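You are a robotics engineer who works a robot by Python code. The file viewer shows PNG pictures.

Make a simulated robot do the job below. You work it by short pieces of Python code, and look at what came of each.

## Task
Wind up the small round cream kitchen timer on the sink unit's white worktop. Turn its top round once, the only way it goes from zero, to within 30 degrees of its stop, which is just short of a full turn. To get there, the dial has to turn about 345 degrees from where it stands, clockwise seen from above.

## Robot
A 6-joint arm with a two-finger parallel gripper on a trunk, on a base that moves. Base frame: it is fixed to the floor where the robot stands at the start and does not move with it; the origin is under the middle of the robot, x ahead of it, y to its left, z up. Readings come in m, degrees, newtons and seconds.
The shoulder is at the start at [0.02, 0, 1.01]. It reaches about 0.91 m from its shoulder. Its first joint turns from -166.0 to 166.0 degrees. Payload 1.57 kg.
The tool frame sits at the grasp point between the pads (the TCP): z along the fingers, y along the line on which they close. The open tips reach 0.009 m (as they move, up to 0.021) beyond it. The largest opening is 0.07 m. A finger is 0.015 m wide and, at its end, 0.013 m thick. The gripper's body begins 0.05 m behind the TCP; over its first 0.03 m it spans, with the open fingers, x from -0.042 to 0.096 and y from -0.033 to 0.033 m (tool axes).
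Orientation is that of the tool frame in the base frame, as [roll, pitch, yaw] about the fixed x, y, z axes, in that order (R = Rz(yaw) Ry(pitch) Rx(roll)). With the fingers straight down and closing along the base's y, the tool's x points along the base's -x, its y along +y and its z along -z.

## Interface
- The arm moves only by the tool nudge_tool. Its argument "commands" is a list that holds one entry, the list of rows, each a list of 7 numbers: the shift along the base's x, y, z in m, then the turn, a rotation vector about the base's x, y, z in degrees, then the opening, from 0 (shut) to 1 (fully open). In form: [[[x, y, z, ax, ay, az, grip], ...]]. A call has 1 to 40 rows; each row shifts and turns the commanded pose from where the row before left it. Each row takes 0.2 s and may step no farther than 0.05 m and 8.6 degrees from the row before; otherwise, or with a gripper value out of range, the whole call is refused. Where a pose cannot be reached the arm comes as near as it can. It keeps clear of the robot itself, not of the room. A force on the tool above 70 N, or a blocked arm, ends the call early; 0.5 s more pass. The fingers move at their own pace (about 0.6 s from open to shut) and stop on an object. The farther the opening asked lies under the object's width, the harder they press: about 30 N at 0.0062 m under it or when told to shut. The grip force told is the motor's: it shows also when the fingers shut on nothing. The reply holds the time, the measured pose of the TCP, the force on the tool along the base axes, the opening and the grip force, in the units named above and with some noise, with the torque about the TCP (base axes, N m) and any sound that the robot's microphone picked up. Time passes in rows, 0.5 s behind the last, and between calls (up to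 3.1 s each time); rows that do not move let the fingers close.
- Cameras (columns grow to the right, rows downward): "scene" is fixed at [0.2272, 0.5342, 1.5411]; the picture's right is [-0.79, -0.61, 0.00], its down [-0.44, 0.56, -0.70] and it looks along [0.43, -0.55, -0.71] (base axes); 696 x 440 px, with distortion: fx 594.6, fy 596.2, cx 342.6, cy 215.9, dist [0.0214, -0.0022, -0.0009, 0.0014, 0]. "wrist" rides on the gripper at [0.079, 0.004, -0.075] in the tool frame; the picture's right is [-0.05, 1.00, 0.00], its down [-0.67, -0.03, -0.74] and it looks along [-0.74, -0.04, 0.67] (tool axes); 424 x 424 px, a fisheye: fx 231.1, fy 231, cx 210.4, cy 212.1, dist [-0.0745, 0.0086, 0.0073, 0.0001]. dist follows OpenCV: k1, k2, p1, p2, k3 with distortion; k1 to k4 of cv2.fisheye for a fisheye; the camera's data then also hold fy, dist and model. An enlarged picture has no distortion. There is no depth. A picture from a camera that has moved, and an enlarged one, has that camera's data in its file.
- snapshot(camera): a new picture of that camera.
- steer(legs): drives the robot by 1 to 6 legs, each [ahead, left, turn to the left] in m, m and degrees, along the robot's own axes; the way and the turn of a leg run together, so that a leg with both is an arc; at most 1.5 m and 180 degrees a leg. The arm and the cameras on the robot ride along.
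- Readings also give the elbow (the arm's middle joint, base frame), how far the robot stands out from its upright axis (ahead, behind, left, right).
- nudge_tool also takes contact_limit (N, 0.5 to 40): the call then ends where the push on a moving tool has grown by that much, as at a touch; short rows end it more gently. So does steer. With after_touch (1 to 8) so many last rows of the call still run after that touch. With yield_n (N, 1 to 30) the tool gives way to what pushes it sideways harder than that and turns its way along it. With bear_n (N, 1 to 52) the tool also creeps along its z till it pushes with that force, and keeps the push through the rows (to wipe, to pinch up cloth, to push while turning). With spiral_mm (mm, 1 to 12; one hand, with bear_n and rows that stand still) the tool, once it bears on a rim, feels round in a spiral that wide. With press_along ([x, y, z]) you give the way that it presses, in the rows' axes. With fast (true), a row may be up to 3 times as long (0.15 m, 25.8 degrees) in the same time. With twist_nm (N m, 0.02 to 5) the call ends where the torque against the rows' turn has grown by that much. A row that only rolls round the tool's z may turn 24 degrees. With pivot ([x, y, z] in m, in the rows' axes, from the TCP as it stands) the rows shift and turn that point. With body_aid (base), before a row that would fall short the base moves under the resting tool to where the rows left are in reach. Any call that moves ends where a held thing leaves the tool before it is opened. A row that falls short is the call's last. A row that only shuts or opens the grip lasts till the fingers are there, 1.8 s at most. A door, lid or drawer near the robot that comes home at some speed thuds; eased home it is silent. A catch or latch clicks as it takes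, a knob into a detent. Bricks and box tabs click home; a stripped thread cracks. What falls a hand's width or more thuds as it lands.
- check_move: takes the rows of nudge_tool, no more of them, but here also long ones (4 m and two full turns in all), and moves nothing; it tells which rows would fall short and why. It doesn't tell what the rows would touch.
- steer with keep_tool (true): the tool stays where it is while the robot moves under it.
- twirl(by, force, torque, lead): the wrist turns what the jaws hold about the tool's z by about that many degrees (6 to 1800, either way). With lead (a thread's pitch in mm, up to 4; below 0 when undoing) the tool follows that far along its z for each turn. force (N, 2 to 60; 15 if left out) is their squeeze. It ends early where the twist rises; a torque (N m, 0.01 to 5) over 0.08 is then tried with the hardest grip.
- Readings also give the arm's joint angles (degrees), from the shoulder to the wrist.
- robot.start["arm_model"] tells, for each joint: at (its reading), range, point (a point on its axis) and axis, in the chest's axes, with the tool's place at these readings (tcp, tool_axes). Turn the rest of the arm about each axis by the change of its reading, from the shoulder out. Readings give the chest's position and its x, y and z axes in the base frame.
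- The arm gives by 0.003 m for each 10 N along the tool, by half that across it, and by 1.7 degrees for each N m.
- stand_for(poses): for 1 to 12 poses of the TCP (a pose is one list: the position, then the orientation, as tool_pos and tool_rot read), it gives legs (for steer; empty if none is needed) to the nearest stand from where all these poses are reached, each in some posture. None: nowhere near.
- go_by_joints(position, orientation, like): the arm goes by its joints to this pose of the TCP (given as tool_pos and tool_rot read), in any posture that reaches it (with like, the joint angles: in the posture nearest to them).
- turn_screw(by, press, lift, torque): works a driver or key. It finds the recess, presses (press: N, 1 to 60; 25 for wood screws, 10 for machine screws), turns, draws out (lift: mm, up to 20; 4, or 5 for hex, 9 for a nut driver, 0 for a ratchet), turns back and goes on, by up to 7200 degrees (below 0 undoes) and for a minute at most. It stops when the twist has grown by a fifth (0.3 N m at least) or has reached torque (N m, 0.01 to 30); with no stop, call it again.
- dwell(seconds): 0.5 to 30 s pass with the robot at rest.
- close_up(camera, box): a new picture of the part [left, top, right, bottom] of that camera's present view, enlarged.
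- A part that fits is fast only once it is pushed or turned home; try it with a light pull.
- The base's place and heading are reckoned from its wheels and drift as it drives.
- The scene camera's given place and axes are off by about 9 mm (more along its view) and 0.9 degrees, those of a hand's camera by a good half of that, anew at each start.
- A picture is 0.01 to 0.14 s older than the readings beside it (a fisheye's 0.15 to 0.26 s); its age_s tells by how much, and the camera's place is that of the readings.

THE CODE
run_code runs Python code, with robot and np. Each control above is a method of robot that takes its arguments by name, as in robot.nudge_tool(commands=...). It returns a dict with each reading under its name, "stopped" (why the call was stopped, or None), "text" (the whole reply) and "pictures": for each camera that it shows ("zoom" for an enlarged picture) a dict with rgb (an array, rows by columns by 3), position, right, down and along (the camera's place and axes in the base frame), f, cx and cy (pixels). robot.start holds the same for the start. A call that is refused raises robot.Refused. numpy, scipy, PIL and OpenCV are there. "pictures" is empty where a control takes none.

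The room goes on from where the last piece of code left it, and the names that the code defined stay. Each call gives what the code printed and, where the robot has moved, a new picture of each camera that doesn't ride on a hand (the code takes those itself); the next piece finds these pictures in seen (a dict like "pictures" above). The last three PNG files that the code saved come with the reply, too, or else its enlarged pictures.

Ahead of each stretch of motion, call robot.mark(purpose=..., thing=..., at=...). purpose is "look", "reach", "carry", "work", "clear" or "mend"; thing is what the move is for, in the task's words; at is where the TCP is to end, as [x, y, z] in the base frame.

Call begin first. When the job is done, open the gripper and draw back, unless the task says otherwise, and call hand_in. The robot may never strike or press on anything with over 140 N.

Request:
begin()

```text
The code runs in /workdir/runs/start0.
clock: 0.0
tool_pos: [0.3781, 0.0601, 1.1249]
tool_rot: [180.0, 0.0, -180.0]
contact_force: [0.1, 0.1, -0.4]
ft_torque: [0.01, 0.0, 0.01]
grip_width: 0.0698
gripper_force: 0.1
joint angles: [-9.2, -4.9, 0.0, 110.0, 0.0, 74.8, 9.2]
elbow: [0.0273, 0.0016, 1.374]
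robot x, y, heading: [-0.0011, 0.0027, 0.1]
stands out: [0.423, 0.326, 0.297, 0.285]
chest position: [0.0006, 0.0005, 1.0088]
chest axes: [[1.0, 0.0, -0.0007], [0.0, 1.0, -0.0009], [0.0007, 0.0009, 1.0]]
at 0 s; pictures: scene
```

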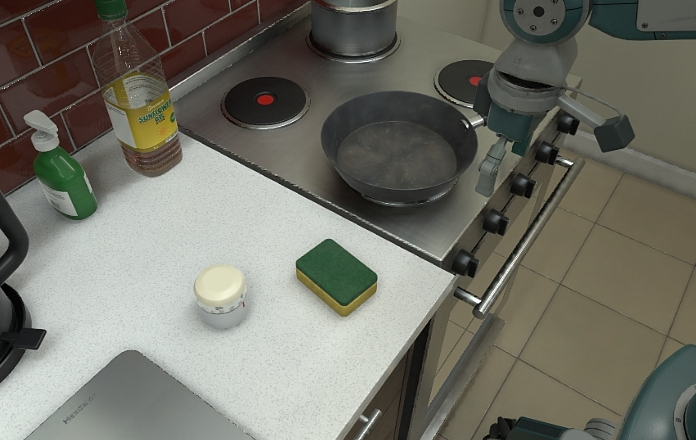

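```python
from PIL import Image
import json
print({k:v for k,v in robot.start.items() if k not in('pictures','text')})
p=robot.start['pictures']['scene']
print({k:v for k,v in p.items() if k!='rgb'})
z=robot.close_up(camera='scene',box=[170,245,270,345])
zz=z['pictures']['zoom']; print({k:v for k,v in zz.items() if k!='rgb'}, zz['rgb'].shape)
Image.fromarray(zz['rgb']).save('z0.png')
w=robot.snapshot(camera='wrist')['pictures']['wrist']
print({k:v for k,v in w.items() if k!='rgb'})
Image.fromarray(w['rgb']).resize((848,848)).save('w0.png')
```

```text
{'stopped': None, 'clock': 0.0, 'tool_pos': [0.3781, 0.0601, 1.1249], 'tool_rot': [180.0, 0.0, -180.0], 'contact_force': [0.1, 0.1, -0.4], 'ft_torque': [0.01, 0.0, 0.01], 'grip_width': 0.0698, 'gripper_force': 0.1, 'joint angles': [-9.2, -4.9, 0.0, 110.0, 0.0, 74.8, 9.2], 'elbow': [0.0273, 0.0016, 1.374], 'robot x, y, heading': [-0.0011, 0.0027, 0.1], 'stands out': [0.423, 0.326, 0.297, 0.285], 'chest position': [0.0006, 0.0005, 1.0088], 'chest axes': [[1.0, 0.0, -0.0007], [0.0, 1.0, -0.0009], [0.0007, 0.0009, 1.0]], 'arm_model': {'at': [-9.21, -4.85, 0.0, 110.05, 0.01, 74.79, 9.18], 'range': [[-164.0, 164.0], [-84.0, 118.0], [0.0, 0.0], [2.0, 147.0], [-164.0, 164.0], [-115.0, 115.0], [-172.0, 172.0]], 'point': [[0.0194, -0.0007, -0.1664], [0.0193, -0.0009, 0.0011], [0.0101, -0.0024, 0.1094], [0.0262, 0.0, 0.3652], [0.1451, 0.0192, 0.372], [0.3769, 0.0569, 0.3084], [0.377, 0.0569, 0.2384]], 'axis': [[0.0007, 0.0009, -1.0], [-0.16, 0.9871, 0.0007], [0.0, 0.0, 0.0], [-0.16, 0.9871, 0.0007], [0.9528, 0.1546, -0.2613], [-0.16, 0.9871, 0.0008], [0.001, 0.001, -1.0]], 'slides': [False, False, False, False, False, False, False], 'tcp': [0.3771, 0.0571, 0.1173], 'tool_axes': [[-1.0, -0.0004, -0.001], [-0.0004, 1.0, 0.001], [0.001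, 0.001, -1.0]]}}
{'position': array([0.2272, 0.5342, 1.5411]), 'right': array([-0.7898, -0.6133,  0.    ]), 'down': array([-0.4375,  0.5635, -0.7007]), 'along': array([ 0.4298, -0.5535, -0.7134]), 'f': 594.6, 'cx': 342.6, 'cy': 215.9, 'fy': 596.2, 'dist': array([ 0.0214, -0.0022, -0.0009,  0.0014,  0.    ]), 'model': 'radial', 'age_s': 0.041}
{'position': array([0.2272, 0.5342, 1.5411]), 'right': array([-0.7898, -0.6133,  0.    ]), 'down': array([-0.4375,  0.5635, -0.7007]), 'along': array([ 0.4298, -0.5535, -0.7134]), 'f': 2628.9, 'cx': 889.6, 'cy': -128.4, 'age_s': 0.041} (441, 696, 3)
{'position': array([0.2994, 0.0626, 1.2005]), 'right': array([ 5.400e-02,  9.985e-01, -5.000e-04]), 'down': array([ 0.6669, -0.0356,  0.7443]), 'along': array([ 0.7431, -0.0405, -0.6679]), 'f': 231.1, 'cx': 210.4, 'cy': 212.1, 'fy': 231.0, 'dist': array([-0.0745,  0.0086,  0.0073,  0.0001]), 'model': 'fisheye', 'age_s': 0.203}
at 0 s; pictures: z0.png, w0.png
```

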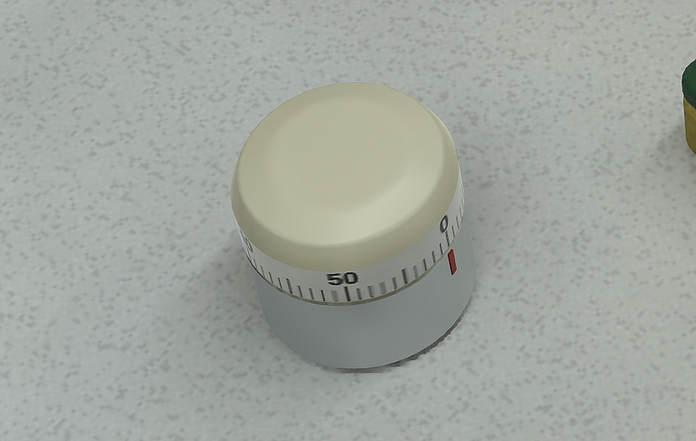

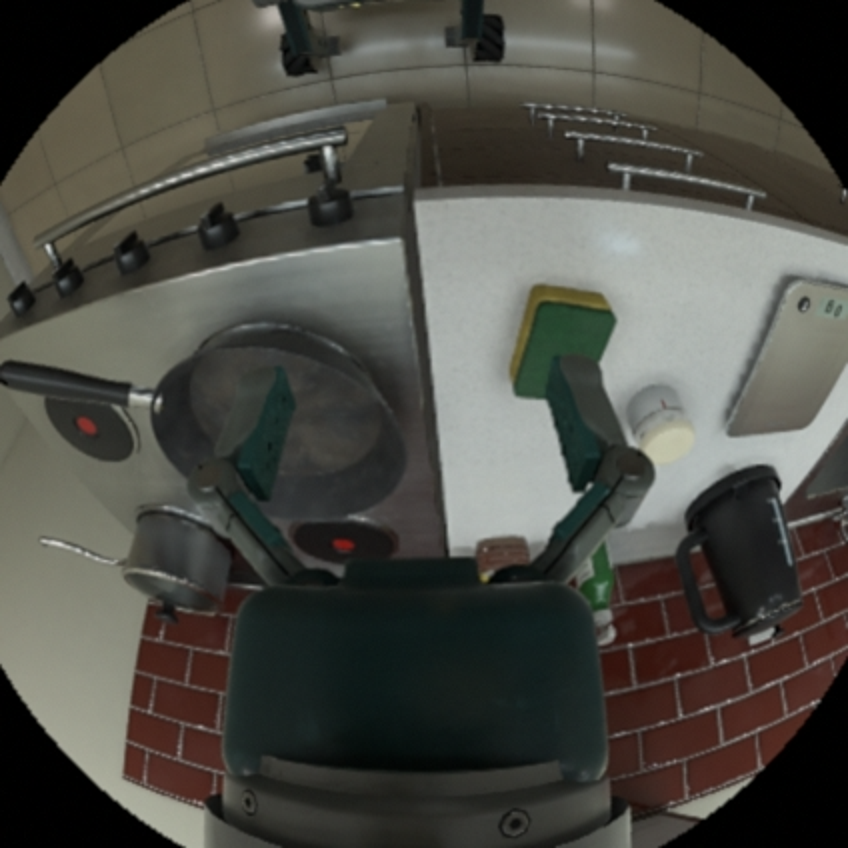

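```python
import cv2
def ray(p,u,v):
    K=np.array([[p['f'],0,p['cx']],[0,p.get('fy',p['f']),p['cy']],[0,0,1.]])
    pt=np.array([[[u,v]]],float)
    if p.get('model')=='fisheye': x=cv2.fisheye.undistortPoints(pt,K,np.array(p['dist'],float))[0,0]
    elif p.get('model')=='radial': x=cv2.undistortPoints(pt,K,np.array(p['dist'],float))[0,0]
    else: x=[(u-p['cx'])/p['f'],(v-p['cy'])/p['f']]
    d=x[0]*np.array(p['right'])+x[1]*np.array(p['down'])+np.array(p['along'])
    return np.array(p['position']),d/np.linalg.norm(d)
def proj(p,P):
    P=np.atleast_2d(P)-np.array(p['position'])
    C=np.stack([P@np.array(p['right']),P@np.array(p['down']),P@np.array(p['along'])],1)
    K=np.array([[p['f'],0,p['cx']],[0,p.get('fy',p['f']),p['cy']],[0,0,1.]])
    if p.get('model')=='fisheye': return cv2.fisheye.projectPoints(C[None],np.zeros(3),np.zeros(3),K,np.array(p['dist'],float))[0][0]
    if p.get('model')=='radial': return cv2.projectPoints(C,np.zeros(3),np.zeros(3),K,np.array(p['dist'],float))[0][:,0]
    return np.stack([C[:,0]/C[:,2]*p['f']+p['cx'],C[:,1]/C[:,2]*p['f']+p['cy']],1)
def tri(*rs):
    A=np.zeros((3,3));b=np.zeros(3)
    for o,d in rs:
        M=np.eye(3)-np.outer(d,d);A+=M;b+=M@o
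    X=np.linalg.solve(A,b)
    return X,[np.linalg.norm(np.cross(X-o,d)) for o,d in rs]
def onz(r,z): 
    o,d=r; return o+d*(z-o[2])/d[2]
w0=w; z0=zz; s0=p
wz=robot.close_up(camera='wrist',box=[295,180,365,245])['pictures']['zoom']
print({k:v for k,v in wz.items() if k!='rgb'}, wz['rgb'].shape)
Image.fromarray(wz['rgb']).resize((848,848)).save('wz.png')
print('top',tri(ray(z0,344,158),ray(w0,333.5,221)))
print('red',tri(ray(z0,452,262),ray(w0,332,202)))
print('corner',tri(ray(s0,456,277),ray(w0,207.5,100)))
print('sponge corner',tri(ray(s0,344,306),ray(w0,307,157)))
Image.fromarray(s0['rgb']).resize((1392,880),Image.LANCZOS).save('s0.png')
```

```text
{'position': array([0.2994, 0.0626, 1.2005]), 'right': array([ 5.400e-02,  9.985e-01, -5.000e-04]), 'down': array([ 0.6669, -0.0356,  0.7443]), 'along': array([ 0.7431, -0.0405, -0.6679]), 'f': 941.5, 'cx': -365.3, 'cy': 209.9, 'age_s': 0.203} (424, 424, 3)
top (array([0.61389128, 0.27406273, 0.96458986]), [np.float64(0.010375575224044632), np.float64(0.01037557522404459)])
red (array([0.58269767, 0.26856646, 0.94143769]), [np.float64(0.007665538488598167), np.float64(0.007665538488598135)])
corner (array([0.40596365, 0.05287162, 0.92149946]), [np.float64(0.006156739572662295), np.float64(0.0061567395726623685)])
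sponge corner (array([0.48551944, 0.19275384, 0.94012937]), [np.float64(0.0066666836581589185), np.float64(0.006666683658158907)])
at 0 s; pictures: wz.png, s0.png
```

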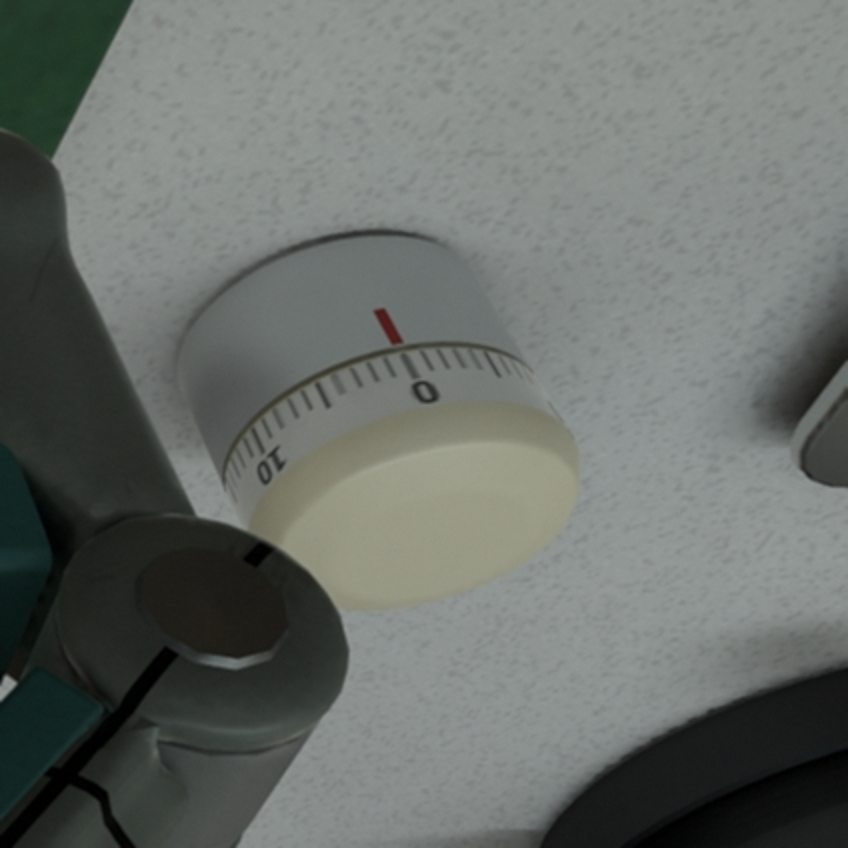

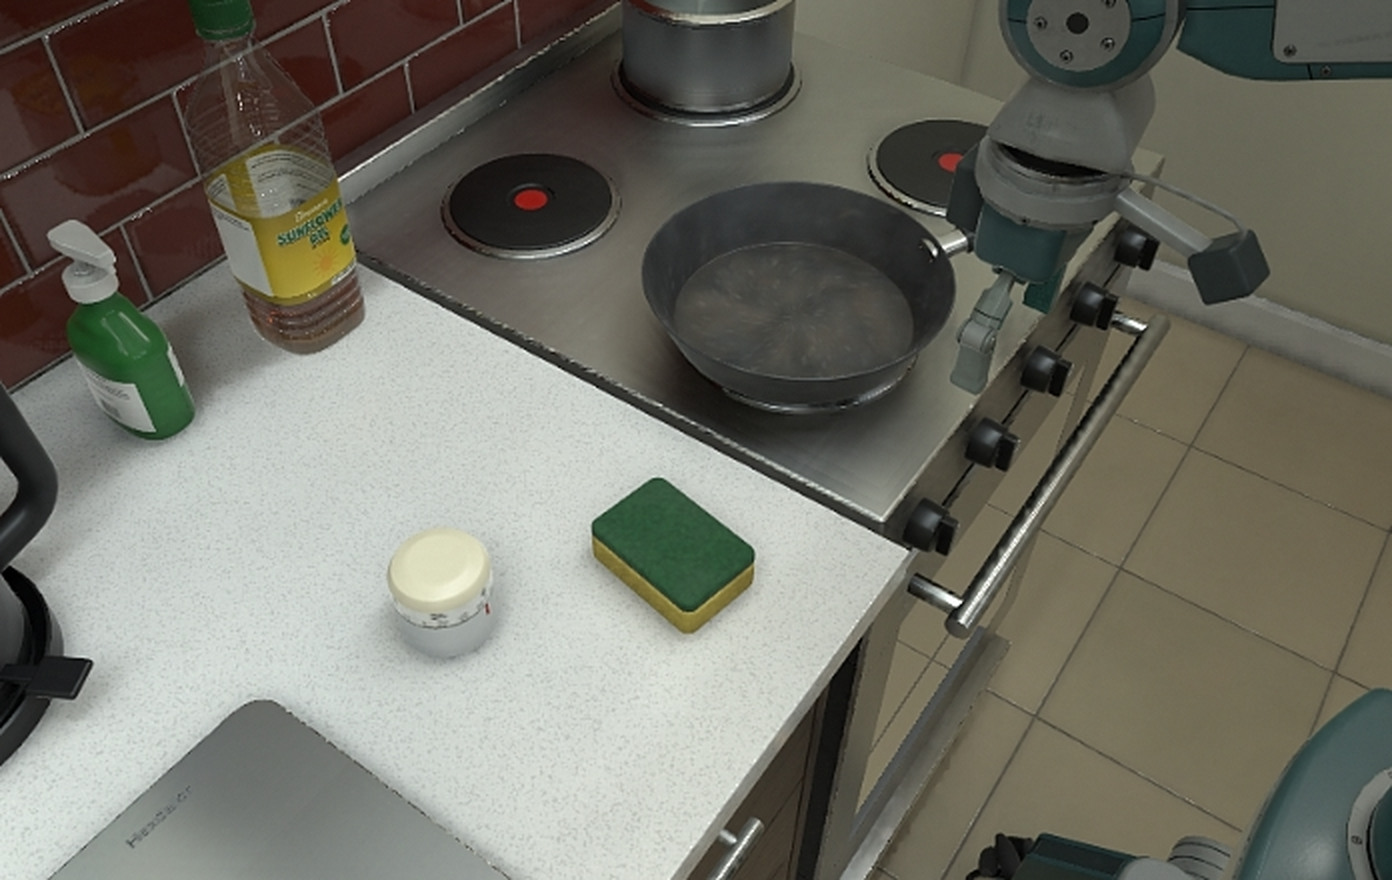

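```python
from scipy.spatial.transform import Rotation as Rot
print('kettle lever',onz(ray(s0,44,338),0.935),onz(ray(s0,28,310),0.92))
for zz_ in (1.0,1.05,1.1,1.15): print('handle',zz_,onz(ray(s0,28,245),zz_), onz(ray(w0,339,280),zz_), onz(ray(w0,350,314),zz_))
print('soap',onz(ray(s0,75,205),0.91))
print('oil',onz(ray(s0,155,160),0.91))
def pose(r): return np.array(r['tool_pos']),Rot.from_euler('xyz',r['tool_rot'],degrees=True).as_matrix()
views=[]
def grab(boxes):
    r=robot.snapshot(camera='wrist')
    v={'full':r['pictures']['wrist'],'r':{k:x for k,x in r.items() if k!='pictures'},'z':[]}
    for b in boxes:
        v['z'].append(robot.close_up(camera='wrist',box=[int(x) for x in b])['pictures']['zoom'])
    views.append(v); return v
v=grab([[295,180,365,250],[215,100,285,170],[285,100,355,170],[215,190,285,260],[300,140,370,210]])
print(v['r'])
print(robot.check_move(commands=[[[0.232,0.21,-0.095,0,0,97,1],[0,0,0,0,0,97,1],[0,0,-0.075,0,0,0,1],[0,0,0,0,0,-113,1],[0,0,0,0,0,-113,1],[0,0,0,0,0,-114,1]]])['text'])
Image.fromarray(np.vstack([np.hstack([v['z'][1]['rgb'],v['z'][2]['rgb']]),np.hstack([v['z'][3]['rgb'],v['z'][4]['rgb']])])).save('t.png')
k=robot.close_up(camera='wrist',box=[310,215,420,325])['pictures']['zoom']; Image.fromarray(k['rgb']).resize((848,848)).save('k.png')
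```

```text
kettle lever [0.74784943 0.44112743 0.935     ] [0.81330265 0.42749135 0.92      ]
handle 1.0 [0.82418063 0.38755707 1.        ] [0.802129   0.36749319 1.        ] [1.30402389 0.69167106 1.        ]
handle 1.05 [0.76901701 0.40110752 1.05      ] [0.67676017 0.29145998 1.05      ] [1.05349424 0.53479548 1.05      ]
handle 1.1 [0.7138534  0.41465796 1.1       ] [0.55139134 0.21542676 1.1       ] [0.80296459 0.37791991 1.1       ]
handle 1.15 [0.65868979 0.42820841 1.15      ] [0.42602252 0.13939355 1.15      ] [0.55243495 0.22104433 1.15      ]
soap [0.94074767 0.27454994 0.91      ]
oil [0.92819713 0.13198245 0.91      ]
{'stopped': None, 'text': 'taken', 'taken': ''}
every row is in reach
at 0 s; pictures: scene, t.png, k.png
```

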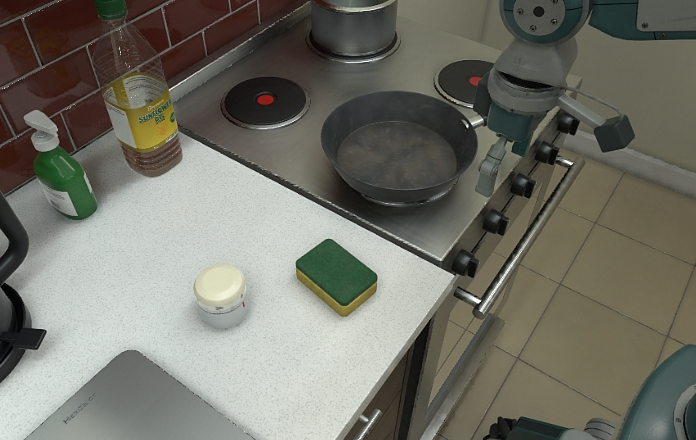

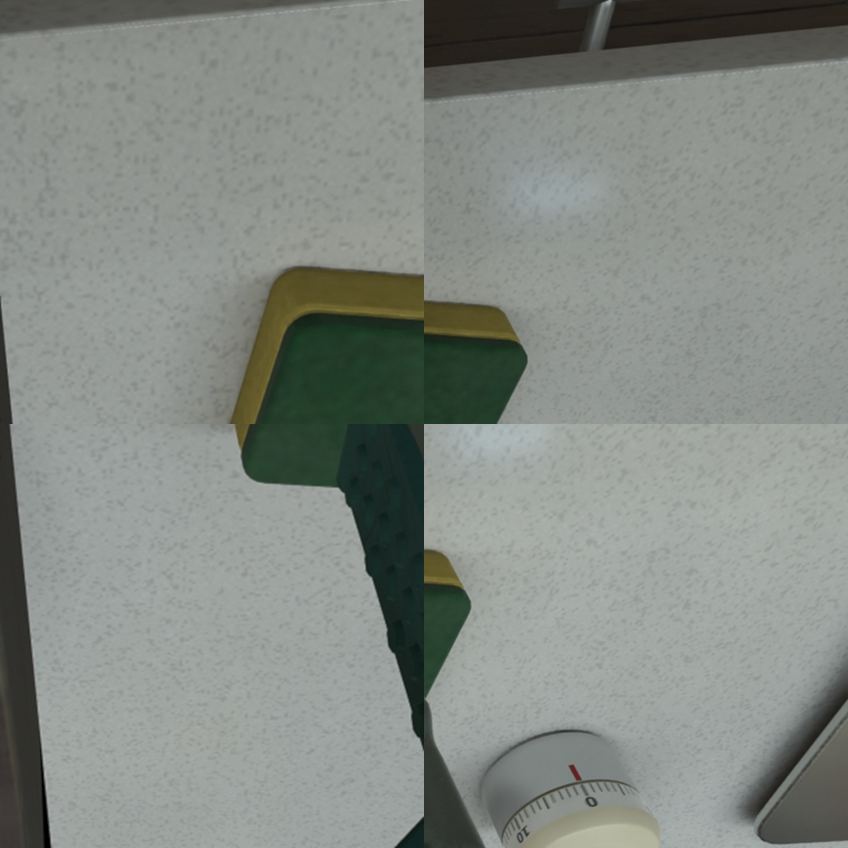

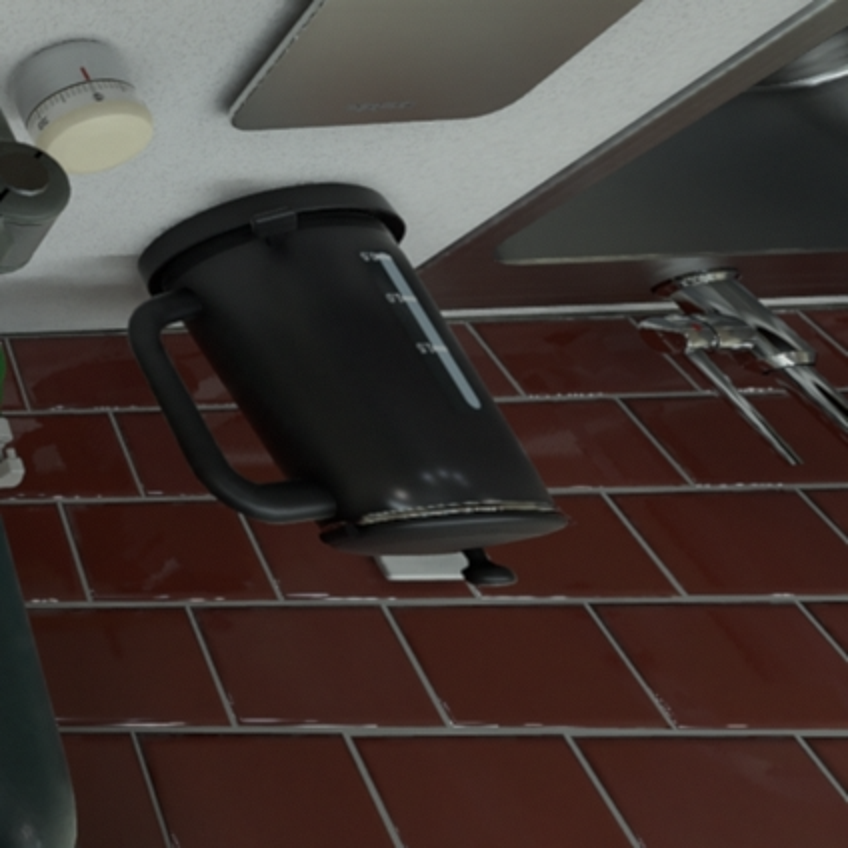

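```python
P0,R0=pose(robot.start)
cam_t=R0.T@(w0['position']-P0); cam_R=R0.T@np.stack([w0['right'],w0['down'],w0['along']],1)
def fakecam(P,R):
    c=dict(w0); c['position']=P+R@cam_t; M=R@cam_R; c['right'],c['down'],c['along']=M.T; return c
H=np.array([0.610,0.272,1.02])
for f in np.arange(0.3,1.01,0.1):
    P=P0+(H-P0)*np.array([f,f,f**1.5]); R=Rot.from_euler('z',194*f,degrees=True).as_matrix()@R0
    print(round(f,2),P.round(3),proj(fakecam(P,R),[[0.61,0.272,0.965],[0.61,0.272,0.91]]).round(0).tolist())
```

```text
0.3 [0.448 0.124 1.108] [[181.0, 233.0], [184.0, 208.0]]
0.4 [0.471 0.145 1.098] [[141.0, 215.0], [148.0, 189.0]]
0.5 [0.494 0.166 1.088] [[113.0, 188.0], [125.0, 162.0]]
0.6 [0.517 0.187 1.076] [[100.0, 156.0], [116.0, 131.0]]
0.7 [0.54  0.208 1.063] [[106.0, 125.0], [125.0, 103.0]]
0.8 [0.564 0.23  1.05 ] [[134.0, 105.0], [151.0, 85.0]]
0.9 [0.587 0.251 1.035] [[177.0, 109.0], [185.0, 87.0]]
1.0 [0.61  0.272 1.02 ] [[213.0, 144.0], [213.0, 112.0]]
at 0 s; pictures: none, as the robot has not moved
```

```python
N=24
fs=np.linspace(0,1,N+1)
way=[P0+(H-P0)*np.array([f,f,f**1.5]) for f in fs]
rows=[[*(way[i+1]-way[i]),0,0,194/N,1] for i in range(N)]
rows=[[float(x) for x in r] for r in rows]
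robot.mark(purpose='reach',thing='cream kitchen timer',at=[0.61,0.272,0.955])
r=robot.nudge_tool(commands=[rows[:16]])
print(r['text'])
views[0]['pose']=(P0,R0)
def box(c,s): 
    c=np.clip(c,s/2,424-s/2); return [c[0]-s/2,c[1]-s/2,c[0]+s/2,c[1]+s/2]
c=proj(fakecam(*pose(r)),[0.61,0.272,0.94])[0]
v=grab([box(c,110),box(c+[80,-20],90),box(c+[80,60],90),box(c+[160,0],90)]); v['pose']=pose(r)
Image.fromarray(v['full']['rgb']).resize((848,848)).save('w1.png')
Image.fromarray(v['z'][0]['rgb']).resize((848,848)).save('w1z.png')
```

```text
clock: 4.3
tool_pos: [0.5308, 0.2001, 1.0678]
tool_rot: [179.9, 0.0, -50.7]
contact_force: [0.4, 0.0, 0.2]
ft_torque: [-0.02, 0.0, 0.0]
grip_width: 0.0698
gripper_force: 0.0
joint angles: [-21.3, 25.8, 0.0, 79.4, 0.1, 74.8, -108.0]
elbow: [0.1981, 0.0708, 1.3188]
joints allow a turn about the tool's z of: [280.0, -60.0]
robot x, y, heading: [-0.0011, 0.0027, 0.1]
stands out: [0.603, 0.325, 0.298, 0.285]
chest position: [0.0013, 0.0007, 1.0098]
chest axes: [[1.0, 0.0, -0.0013], [0.0, 1.0, -0.0015], [0.0013, 0.0015, 1.0]]
at 4 s; pictures: scene, w1.png, w1z.png
```

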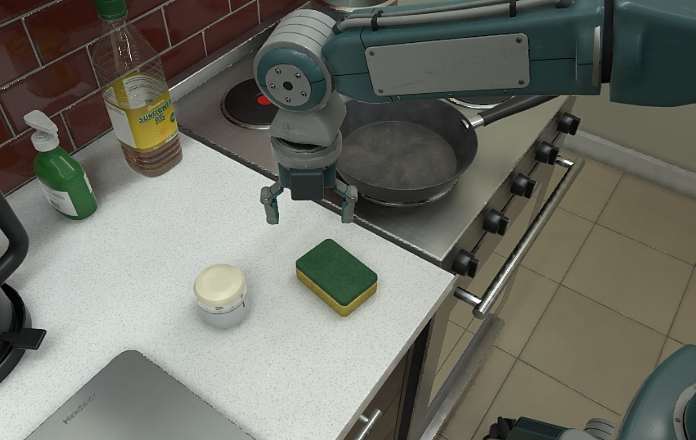

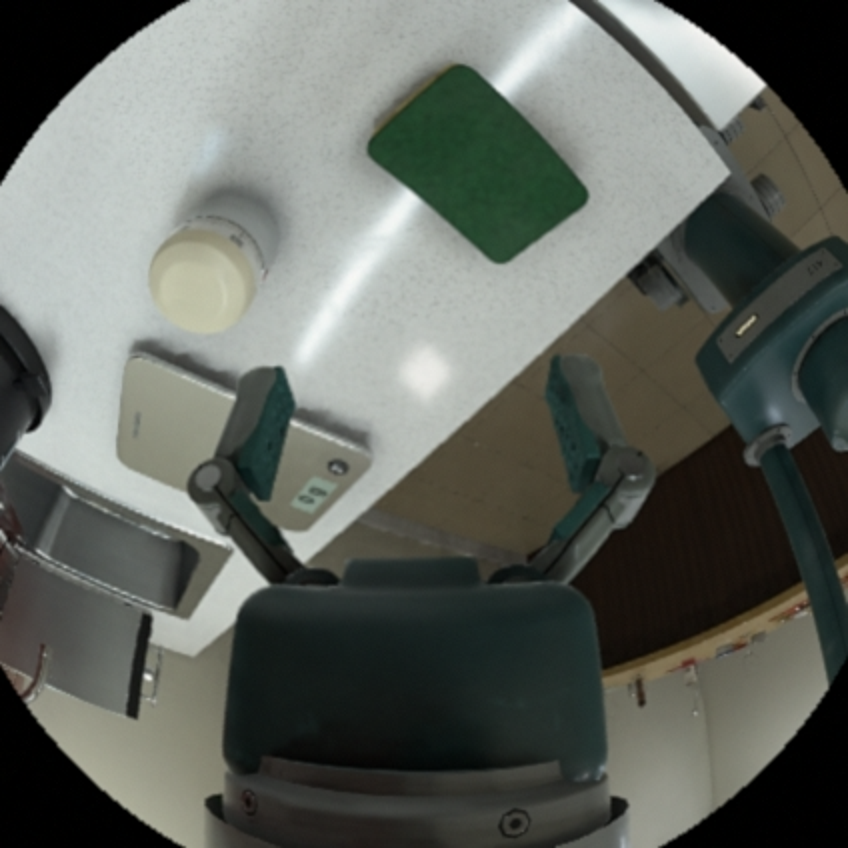

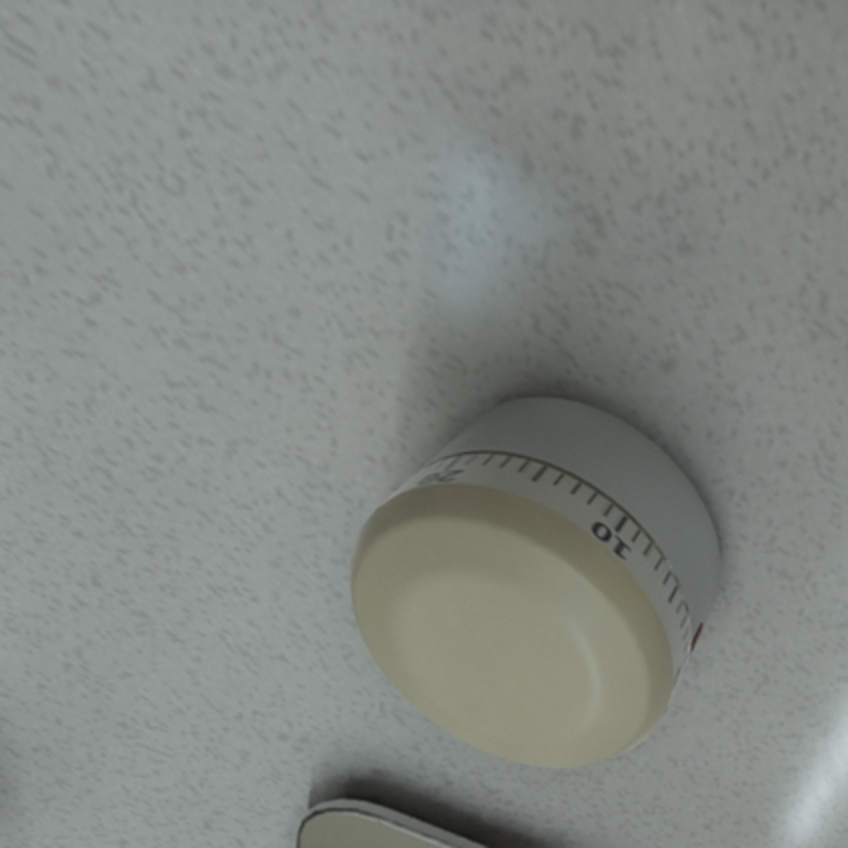

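```python
a=wz; b=views[1]['z'][0]
# tick feet at the seam
t10=tri(ray(a,250/2,425/2),ray(b,631/2,515/2)); t5=tri(ray(a,317/2,379/2),ray(b,681/2,587/2)); t0=tri(ray(a,403/2,348/2),ray(b,694/2,648/2))
print(t10,t5,t0,sep='\n')
print('top',tri(ray(a,425/2,518/2),ray(b,495/2,652/2)))
print('corner',tri(ray(w0,207.5,100),ray(views[1]['full'],730/2,174/2)))
print('top s',tri(ray(z0,344,158),ray(b,495/2,652/2)))
P1,R1=views[1]['pose']; f=views[1]['full']
print(cam_t,R1.T@(f['position']-P1))
print(cam_R,R1.T@np.stack([f['right'],f['down'],f['along']],1))
def rect(c,z,x0=0.38,x1=0.80,y0=0.05,y1=0.45,s=0.0004):
    xs=np.arange(x0,x1,s);ys=np.arange(y0,y1,s)
    X,Y=np.meshgrid(xs,ys)
    P=np.stack([X.ravel(),Y.ravel(),np.full(X.size,z)],1)
    uv=proj(c,P).reshape(*X.shape,2).astype(np.float32)
    return cv2.remap(c['rgb'],uv[...,0],uv[...,1],cv2.INTER_CUBIC),uv
ims=[]
for v in views:
    acc=None
    for c in v['z']:
        im,_=rect(c,0.91)
        acc=im if acc is None else np.where(acc.sum(2,keepdims=True)>150,acc,im)
    ims.append(acc)
Image.fromarray(np.hstack(ims)).save('rect.png')
```

```text
(array([0.59829882, 0.25060205, 0.94408199]), [np.float64(0.002843469610025248), np.float64(0.0028434696100250894)])
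(array([0.5846734 , 0.2591071 , 0.94442441]), [np.float64(0.002815806408479622), np.float64(0.002815806408479612)])
(array([0.57713633, 0.27254863, 0.94362996]), [np.float64(0.002129380529156824), np.float64(0.0021293805291567607)])
top (array([0.60993295, 0.28375841, 0.96148754]), [np.float64(0.003373204004258281), np.float64(0.003373204004258262)])
corner (array([0.40410654, 0.05532379, 0.90632623]), [np.float64(0.002520832757459911), np.float64(0.00252083275745998)])
top s (array([0.61026432, 0.27482188, 0.98080516]), [np.float64(0.0038322132321167656), np.float64(0.003832213232116849)])
[ 0.0787  0.0025 -0.0756] [ 0.07890086  0.00320206 -0.07669453]
[[-5.400e-02 -6.669e-01 -7.431e-01]
 [ 9.985e-01 -3.560e-02 -4.050e-02]
 [ 5.000e-04 -7.443e-01  6.679e-01]] [[-5.34680639e-02 -6.65504960e-01 -7.44441331e-01]
 [ 9.98573091e-01 -3.58101412e-02 -3.95626487e-02]
 [-3.57162602e-04 -7.45463636e-01  6.66531965e-01]]
at 4 s; pictures: none, as the robot has not moved
```

View /workdir/runs/start0/rect.png

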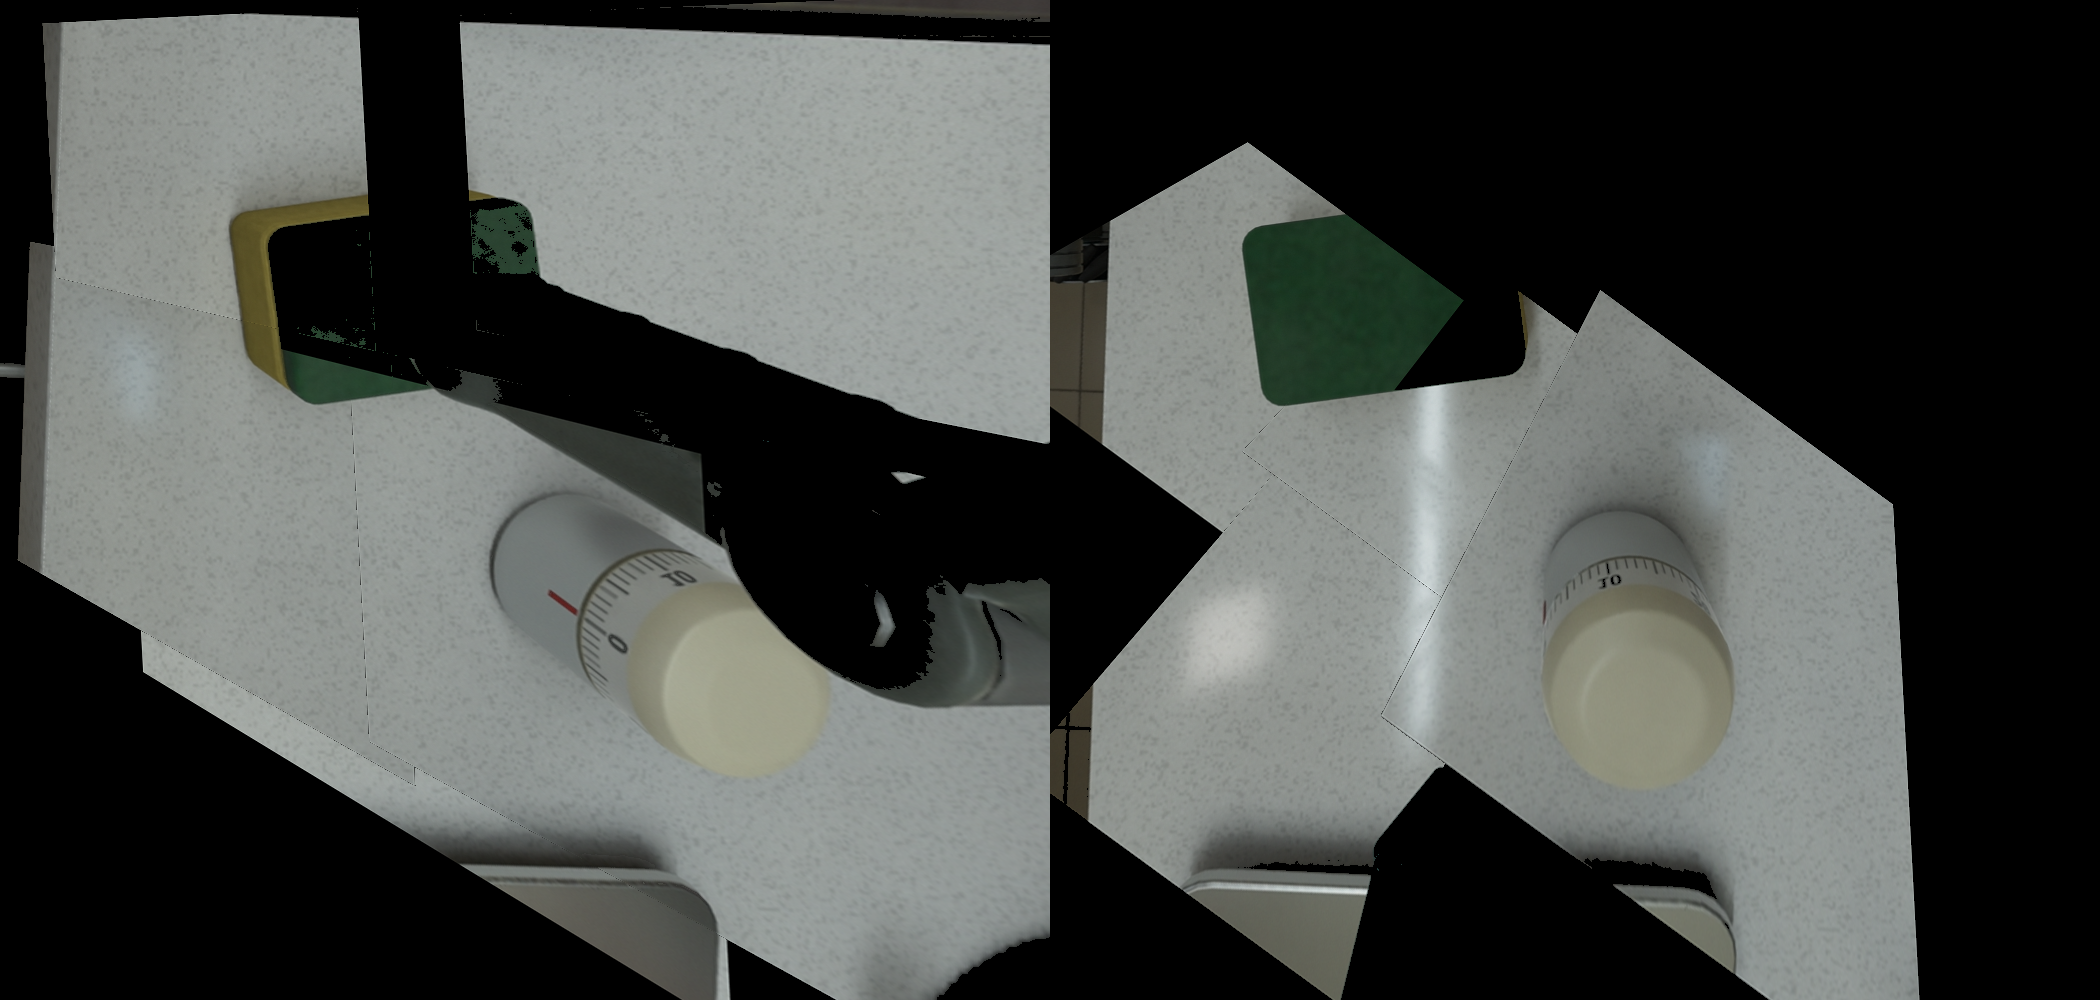

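```python
from scipy.optimize import least_squares
sv={'full':s0,'z':[z0]+[robot.close_up(camera='scene',box=b)['pictures']['zoom'] for b in ([230,310,390,420],[90,215,240,310],[60,290,200,380])],'scene':True}
X0,Y0,S=0.38,0.05,0.0004
def prep(c,z=0.908):
    im,uv=rect(c,z)
    h,w_=c['rgb'].shape[:2]
    g=im.astype(np.float32).mean(2)
    ok=(uv[...,0]>2)&(uv[...,0]<w_-3)&(uv[...,1]>2)&(uv[...,1]<h-3)&(g>95)&(np.ptp(im.astype(int),axis=2)<16)
    d=cv2.GaussianBlur(g,(0,0),1.0)-cv2.GaussianBlur(g,(0,0),4)
    ok=cv2.erode(ok.astype(np.uint8),np.ones((15,15)))>0
    return np.clip(d,-8,8)*ok,ok
def match(c1,c2,z=0.908,sr=45,hw=24,thr=0.55):
    for c in (c1,c2):
        if 'prep' not in c: c['prep']=prep(c,z)
    (d1,o1),(d2,o2)=c1['prep'],c2['prep']; out=[]
    for y in range(hw+sr,d1.shape[0]-hw-sr,36):
        for x in range(hw+sr,d1.shape[1]-hw-sr,36):
            if not o1[y-hw:y+hw,x-hw:x+hw].all() or not o2[y,x]: continue
            m=cv2.matchTemplate(d2[y-hw-sr:y+hw+sr,x-hw-sr:x+hw+sr],d1[y-hw:y+hw,x-hw:x+hw],cv2.TM_CCOEFF_NORMED)
            _,mx,_,(i,j)=cv2.minMaxLoc(m)
            if mx<thr or min(i,j)<1 or max(i,j)>2*sr-1: continue
            di=0.5*(m[j,i-1]-m[j,i+1])/(m[j,i-1]-2*mx+m[j,i+1]); dj=0.5*(m[j-1,i]-m[j+1,i])/(m[j-1,i]-2*mx+m[j+1,i])
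            A=[X0+S*x,Y0+S*y,z];B=[X0+S*(x+i+di-sr),Y0+S*(y+j+dj-sr),z]
            out.append(A+B)
    return out
def axes(c): return np.stack([c['right'],c['down'],c['along']],1)
M={}
def allmatch():
    V=[sv]+views
    for i in range(len(V)):
        for j in range(i+1,len(V)):
            if (i,j) in M: continue
            o=[]
            for c1 in V[i]['z']:
                for c2 in V[j]['z']: o+=match(c1,c2)
            o=np.array(o).reshape(-1,6); M[i,j]=o
            print(i,j,len(o),(o[:,3:5]-o[:,:2]).mean(0).round(4) if len(o) else '',(o[:,3:5]-o[:,:2]).std(0).round(4) if len(o) else '')
allmatch()
for v in views: print([ (c['position'].tolist(),c['along'].tolist()) for c in [v['full']]+v['z']])
```

```text
0 1 162 [-0.0143  0.0082] [0.0014 0.0009]
0 2 97 [-0.0151  0.0143] [0.0014 0.001 ]
1 2 179 [0.     0.0061] [0.0006 0.0006]
[([0.2994, 0.0626, 1.2005], [0.7431, -0.0405, -0.6679]), ([0.2994, 0.0626, 1.2005], [0.7431, -0.0405, -0.6679]), ([0.2994, 0.0626, 1.2005], [0.7431, -0.0405, -0.6679]), ([0.2994, 0.0626, 1.2005], [0.7431, -0.0405, -0.6679]), ([0.2994, 0.0626, 1.2005], [0.7431, -0.0405, -0.6679]), ([0.2994, 0.0626, 1.2005], [0.7431, -0.0405, -0.6679])]
[([0.5784, 0.1371, 1.1445], [-0.4418, 0.6004, -0.6666]), ([0.5784, 0.1371, 1.1445], [-0.4418, 0.6004, -0.6666]), ([0.5784, 0.1371, 1.1445], [-0.4418, 0.6004, -0.6666]), ([0.5784, 0.1371, 1.1445], [-0.4418, 0.6004, -0.6666]), ([0.5784, 0.1371, 1.1445], [-0.4418, 0.6004, -0.6666])]
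at 4 s; pictures: 021_zoom.png, 022_zoom.png, 023_zoom.png
```

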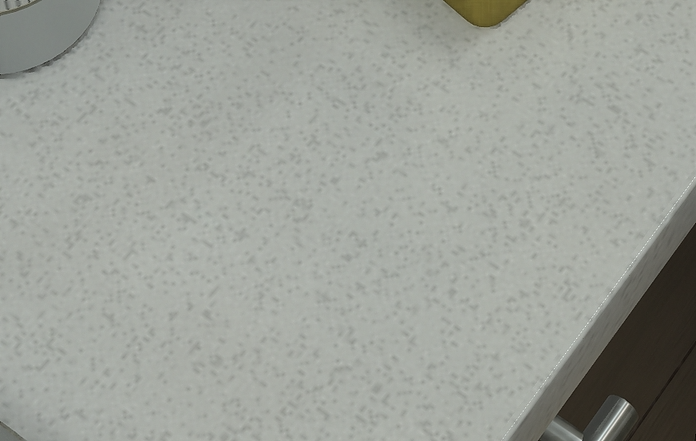

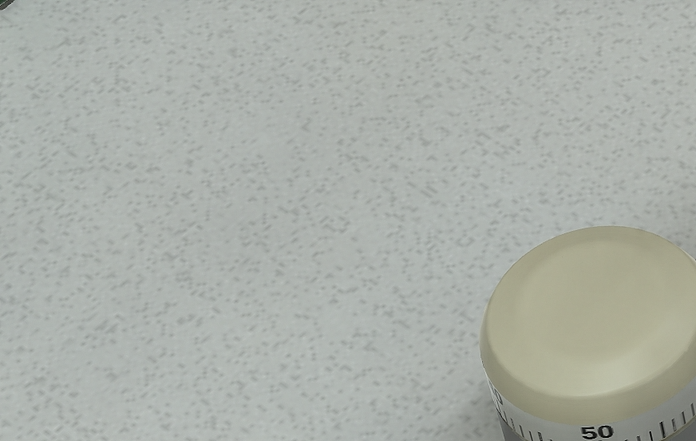

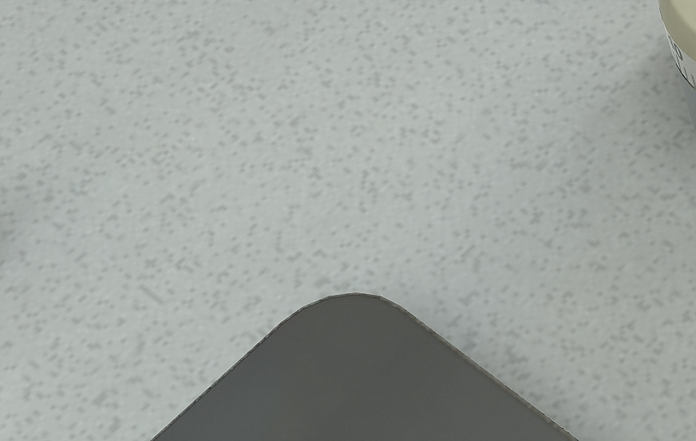

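```python
def corr(x,k):
    # returns world shift and world rotation for view k (0=scene)
    V=[sv]+views; A=axes(V[k]['full'])
    if k==0: return A@x[1:4],Rot.from_rotvec(A@x[4:7]).as_matrix()
    e=x[13+6*(k-1):19+6*(k-1)]
    if len(e)<6: e=np.zeros(6)
    return A@x[7:10]+e[:3],Rot.from_rotvec(A@x[10:13]+e[3:]).as_matrix()
def res(x):
    V=[sv]+views; out=[]
    for (i,j),o in M.items():
        if not len(o): continue
        Q=[]
        for k,P in ((i,o[:,:3]),(j,o[:,3:])):
            dt,dR=corr(x,k); c=V[k]['full']['position']
            d=(P-c)@dR.T; c=c+dt
            Q.append(c[:2]+d[:,:2]*((x[0]-c[2])/d[:,2:3]))
        e=(Q[0]-Q[1])/0.0003
        n=np.linalg.norm(e,axis=1,keepdims=True)
        out.append((e*np.sqrt(np.log1p(n**2)+1e-12)/(n+1e-6)).ravel())
    sg=[.009,.009,.014]+[.016]*3+[.004]*3+[.008]*3+([.0004]*3+[.001]*3)*len(views)
    out.append(x[1:]/np.array(sg))
    return np.concatenate(out)
def solve(x=None):
    n=13+6*len(views); x0=np.zeros(n); x0[0]=0.908
    if x is not None: x0[:len(x)]=x
    s=least_squares(res,x0,x_scale=0.003)
    sd=np.sqrt(np.diag(np.linalg.inv(s.jac.T@s.jac)))
    print('cost',s.cost,'med',np.median(abs(s.fun)));print(s.x[:13].round(4));print(sd[:13].round(4));print(s.x[13:].round(4).reshape(-1,6))
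    return s.x
xs=solve()
def fix(c,k):
    dt,dR=corr(xs,k); c=dict(c); c['position']=c['position']+dt
    for n in('right','down','along'): c[n]=dR@c[n]
    return c
a=fix(wz,1); b=fix(views[1]['z'][0],2); s_=fix(z0,0)
print(tri(ray(a,250/2,425/2),ray(b,631/2,515/2)),tri(ray(a,317/2,379/2),ray(b,681/2,587/2)),tri(ray(a,403/2,348/2),ray(b,694/2,648/2),ray(s_,450,246)),sep='\n')
print('top',tri(ray(a,425/2,518/2),ray(b,495/2,652/2),ray(s_,344,158)))
```

```text
cost 26.87935131983319 med 0.17644960225267659
[ 9.133e-01  7.000e-04  4.100e-03  9.200e-03 -1.420e-02  5.500e-03
 -4.100e-03  3.400e-03 -3.000e-04 -2.000e-03 -6.300e-03  1.600e-03
 -1.400e-03]
[0.0047 0.0029 0.0028 0.0059 0.0012 0.0047 0.0048 0.0014 0.003  0.0027
 0.0008 0.0049 0.0044]
[[ 0.      0.     -0.     -0.0009 -0.0006  0.    ]
 [ 0.     -0.      0.     -0.0009  0.0003  0.    ]]
(array([0.59502403, 0.24978707, 0.94845332]), [np.float64(0.00012053953022473893), np.float64(0.00012053953022457234)])
(array([0.58152882, 0.25830462, 0.9485977 ]), [np.float64(7.558303989146746e-05), np.float64(7.55830398912652e-05)])
(array([0.57427939, 0.27173533, 0.94780783]), [np.float64(0.0006608291559802912), np.float64(0.0007838173011107514), np.float64(0.000505802451748119)])
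top (array([0.60454323, 0.2795027 , 0.96886101]), [np.float64(0.0022089031280777675), np.float64(0.0019132009468184558), np.float64(0.0014880227497673013)])
at 4 s; pictures: none, as the robot has not moved
```

```python
cmd=way[16].copy(); H2=np.array([0.605,0.279,1.008])
n=9
ws=[cmd+(H2-cmd)*np.array([1-(1-f)**1.3,1-(1-f)**1.3,f**1.2]) for f in np.linspace(0,1,n+1)]
rows2=[[float(x) for x in [*(ws[i+1]-ws[i]),0,0,66.5/n,1]] for i in range(n)]
cm=robot.check_move(commands=[rows2])['text']; print(cm)
assert 'every row' in cm
robot.mark(purpose='reach',thing='cream kitchen timer',at=[0.605,0.279,0.96])
r=robot.nudge_tool(commands=[rows2]); cmd=H2.copy()
print(r['text'])
c=proj(fakecam(*pose(r)),[0.605,0.279,0.95])[0]
v=grab([box(c,150),box(c+[-105,-30],110),box(c+[105,-30],110),box(c+[0,-90],100),box(c+[0,85],80),[90,150,170,260],[255,150,335,260]]); v['pose']=pose(r)
v['fing']=v['z'][5:]; v['z']=v['z'][:5]
Image.fromarray(v['full']['rgb']).resize((848,848)).save('w2.png')
Image.fromarray(v['z'][0]['rgb']).resize((848,848)).save('w2z.png')
```

```text
every row is in reach
clock: 6.5
tool_pos: [0.6062, 0.2772, 1.0097]
tool_rot: [179.7, 0.2, 16.0]
contact_force: [-0.2, -0.5, 0.0]
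ft_torque: [-0.03, -0.01, 0.03]
grip_width: 0.0698
gripper_force: 0.0
joint angles: [-25.3, 46.1, 0.0, 54.8, -0.2, 79.4, -170.7]
elbow: [0.2796, 0.1227, 1.2317]
joints allow a turn about the tool's z of: [340.0, 0.0]
robot x, y, heading: [-0.0011, 0.0027, 0.1]
stands out: [0.711, 0.325, 0.33, 0.285]
chest position: [0.0016, 0.0011, 1.0098]
chest axes: [[1.0, 0.0, -0.0017], [0.0, 1.0, -0.0019], [0.0017, 0.0019, 1.0]]
at 7 s; pictures: scene, w2.png, w2z.png
```

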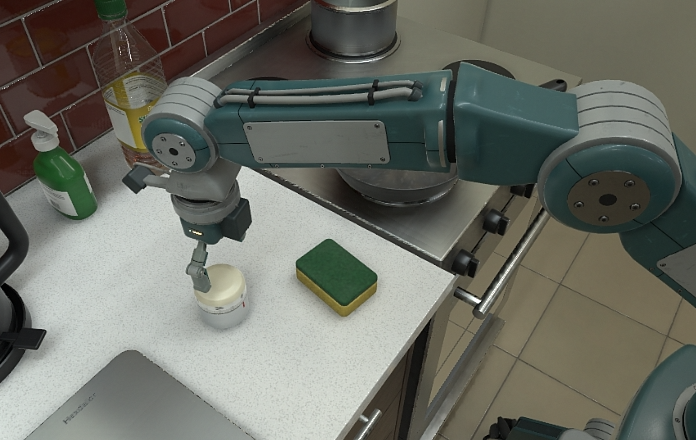

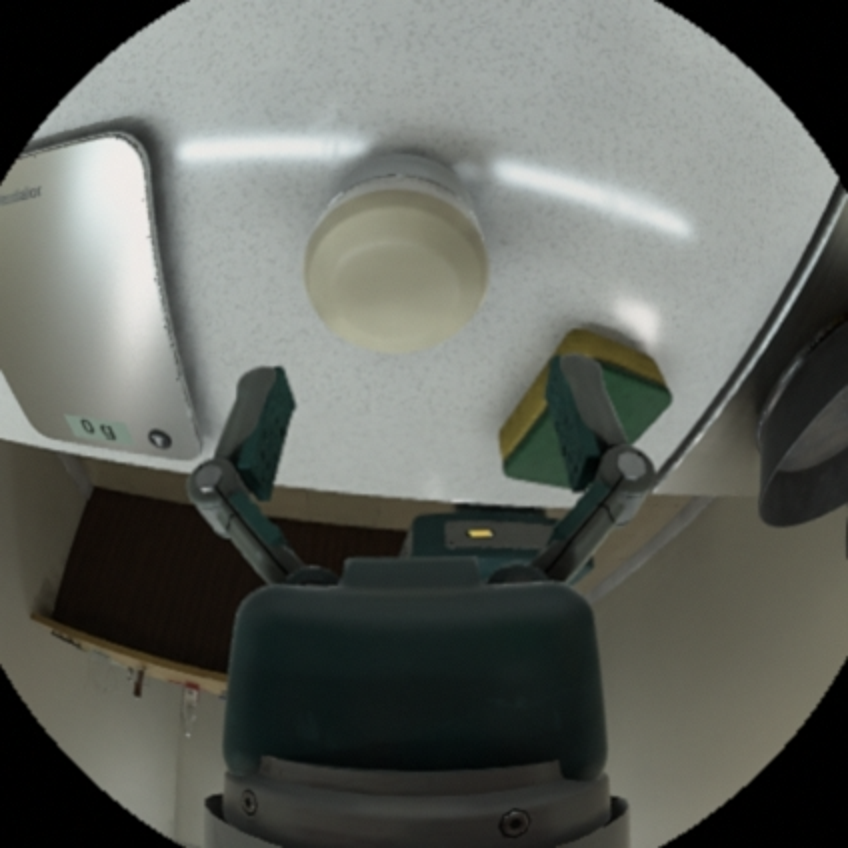

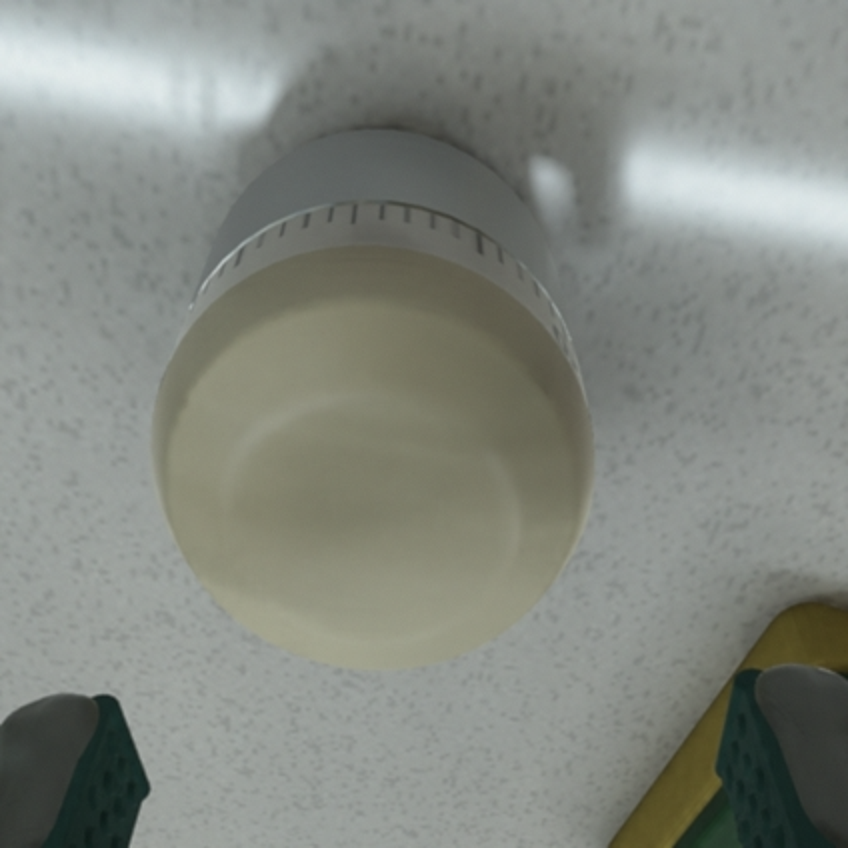

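```python
allmatch(); xs=solve(xs)
a=fix(wz,1); b=fix(views[1]['z'][0],2); s_=fix(z0,0); c3=fix(views[2]['z'][0],3)
T=[tri(ray(a,250/2,425/2),ray(b,631/2,515/2)),tri(ray(a,317/2,379/2),ray(b,681/2,587/2)),tri(ray(a,403/2,348/2),ray(b,694/2,648/2),ray(s_,450,246))]
print(*T,sep='\n')
P2,R2=views[2]['pose']; f=views[2]['full']
print(R2.T@(f['position']-P2), R2.T@axes(f))
Image.fromarray(np.hstack([c['rgb'] for c in views[2]['fing']])).resize((1696,848),Image.LANCZOS).save('fing.png')
sz2=robot.close_up(camera='scene',box=[160,230,280,335])['pictures']['zoom']
Image.fromarray(sz2['rgb']).resize((1392,882),Image.LANCZOS).save('sz2.png')
Image.fromarray(z0['rgb']).resize((1392,882),Image.LANCZOS).save('z0b.png')
```

```text
0 3 79 [-0.0087  0.0128] [0.0034 0.0017]
1 3 196 [0.0049 0.0062] [0.0024 0.003 ]
2 3 96 [0.0036 0.0008] [0.0029 0.0022]
cost 378.0980354591892 med 0.22065244359503178
[ 0.9016  0.0066  0.0067 -0.0112 -0.0159 -0.0092 -0.0204 -0.0029 -0.0022
 -0.0027 -0.0049  0.0109 -0.0092]
[0.0038 0.0017 0.0027 0.0032 0.001  0.0025 0.0024 0.0007 0.0028 0.0025
 0.0006 0.0025 0.0023]
[[-0.0002 -0.0002 -0.0001 -0.0006 -0.0021  0.0098]
 [-0.0001  0.0005 -0.0015 -0.0009 -0.001   0.0094]
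 [ 0.0004 -0.0003  0.0017 -0.0007 -0.0011 -0.0189]]
(array([0.59957377, 0.25717348, 0.93813333]), [np.float64(4.8501785741760856e-05), np.float64(4.85017857420091e-05)])
(array([0.58536764, 0.26568563, 0.93830175]), [np.float64(5.260132386982764e-06), np.float64(5.260132386867272e-06)])
(array([0.57757458, 0.27946724, 0.93747681]), [np.float64(0.000620956317590951), np.float64(0.0007693590789654854), np.float64(0.0005658489950287447)])
[ 0.07808446  0.00434231 -0.07525132] [[-5.21916506e-02 -6.63828583e-01 -7.46045236e-01]
 [ 9.98616347e-01 -3.45343327e-02 -3.91386948e-02]
 [ 1.10872276e-04 -7.47078417e-01  6.64712418e-01]]
at 7 s; pictures: fing.png, sz2.png, z0b.png
```

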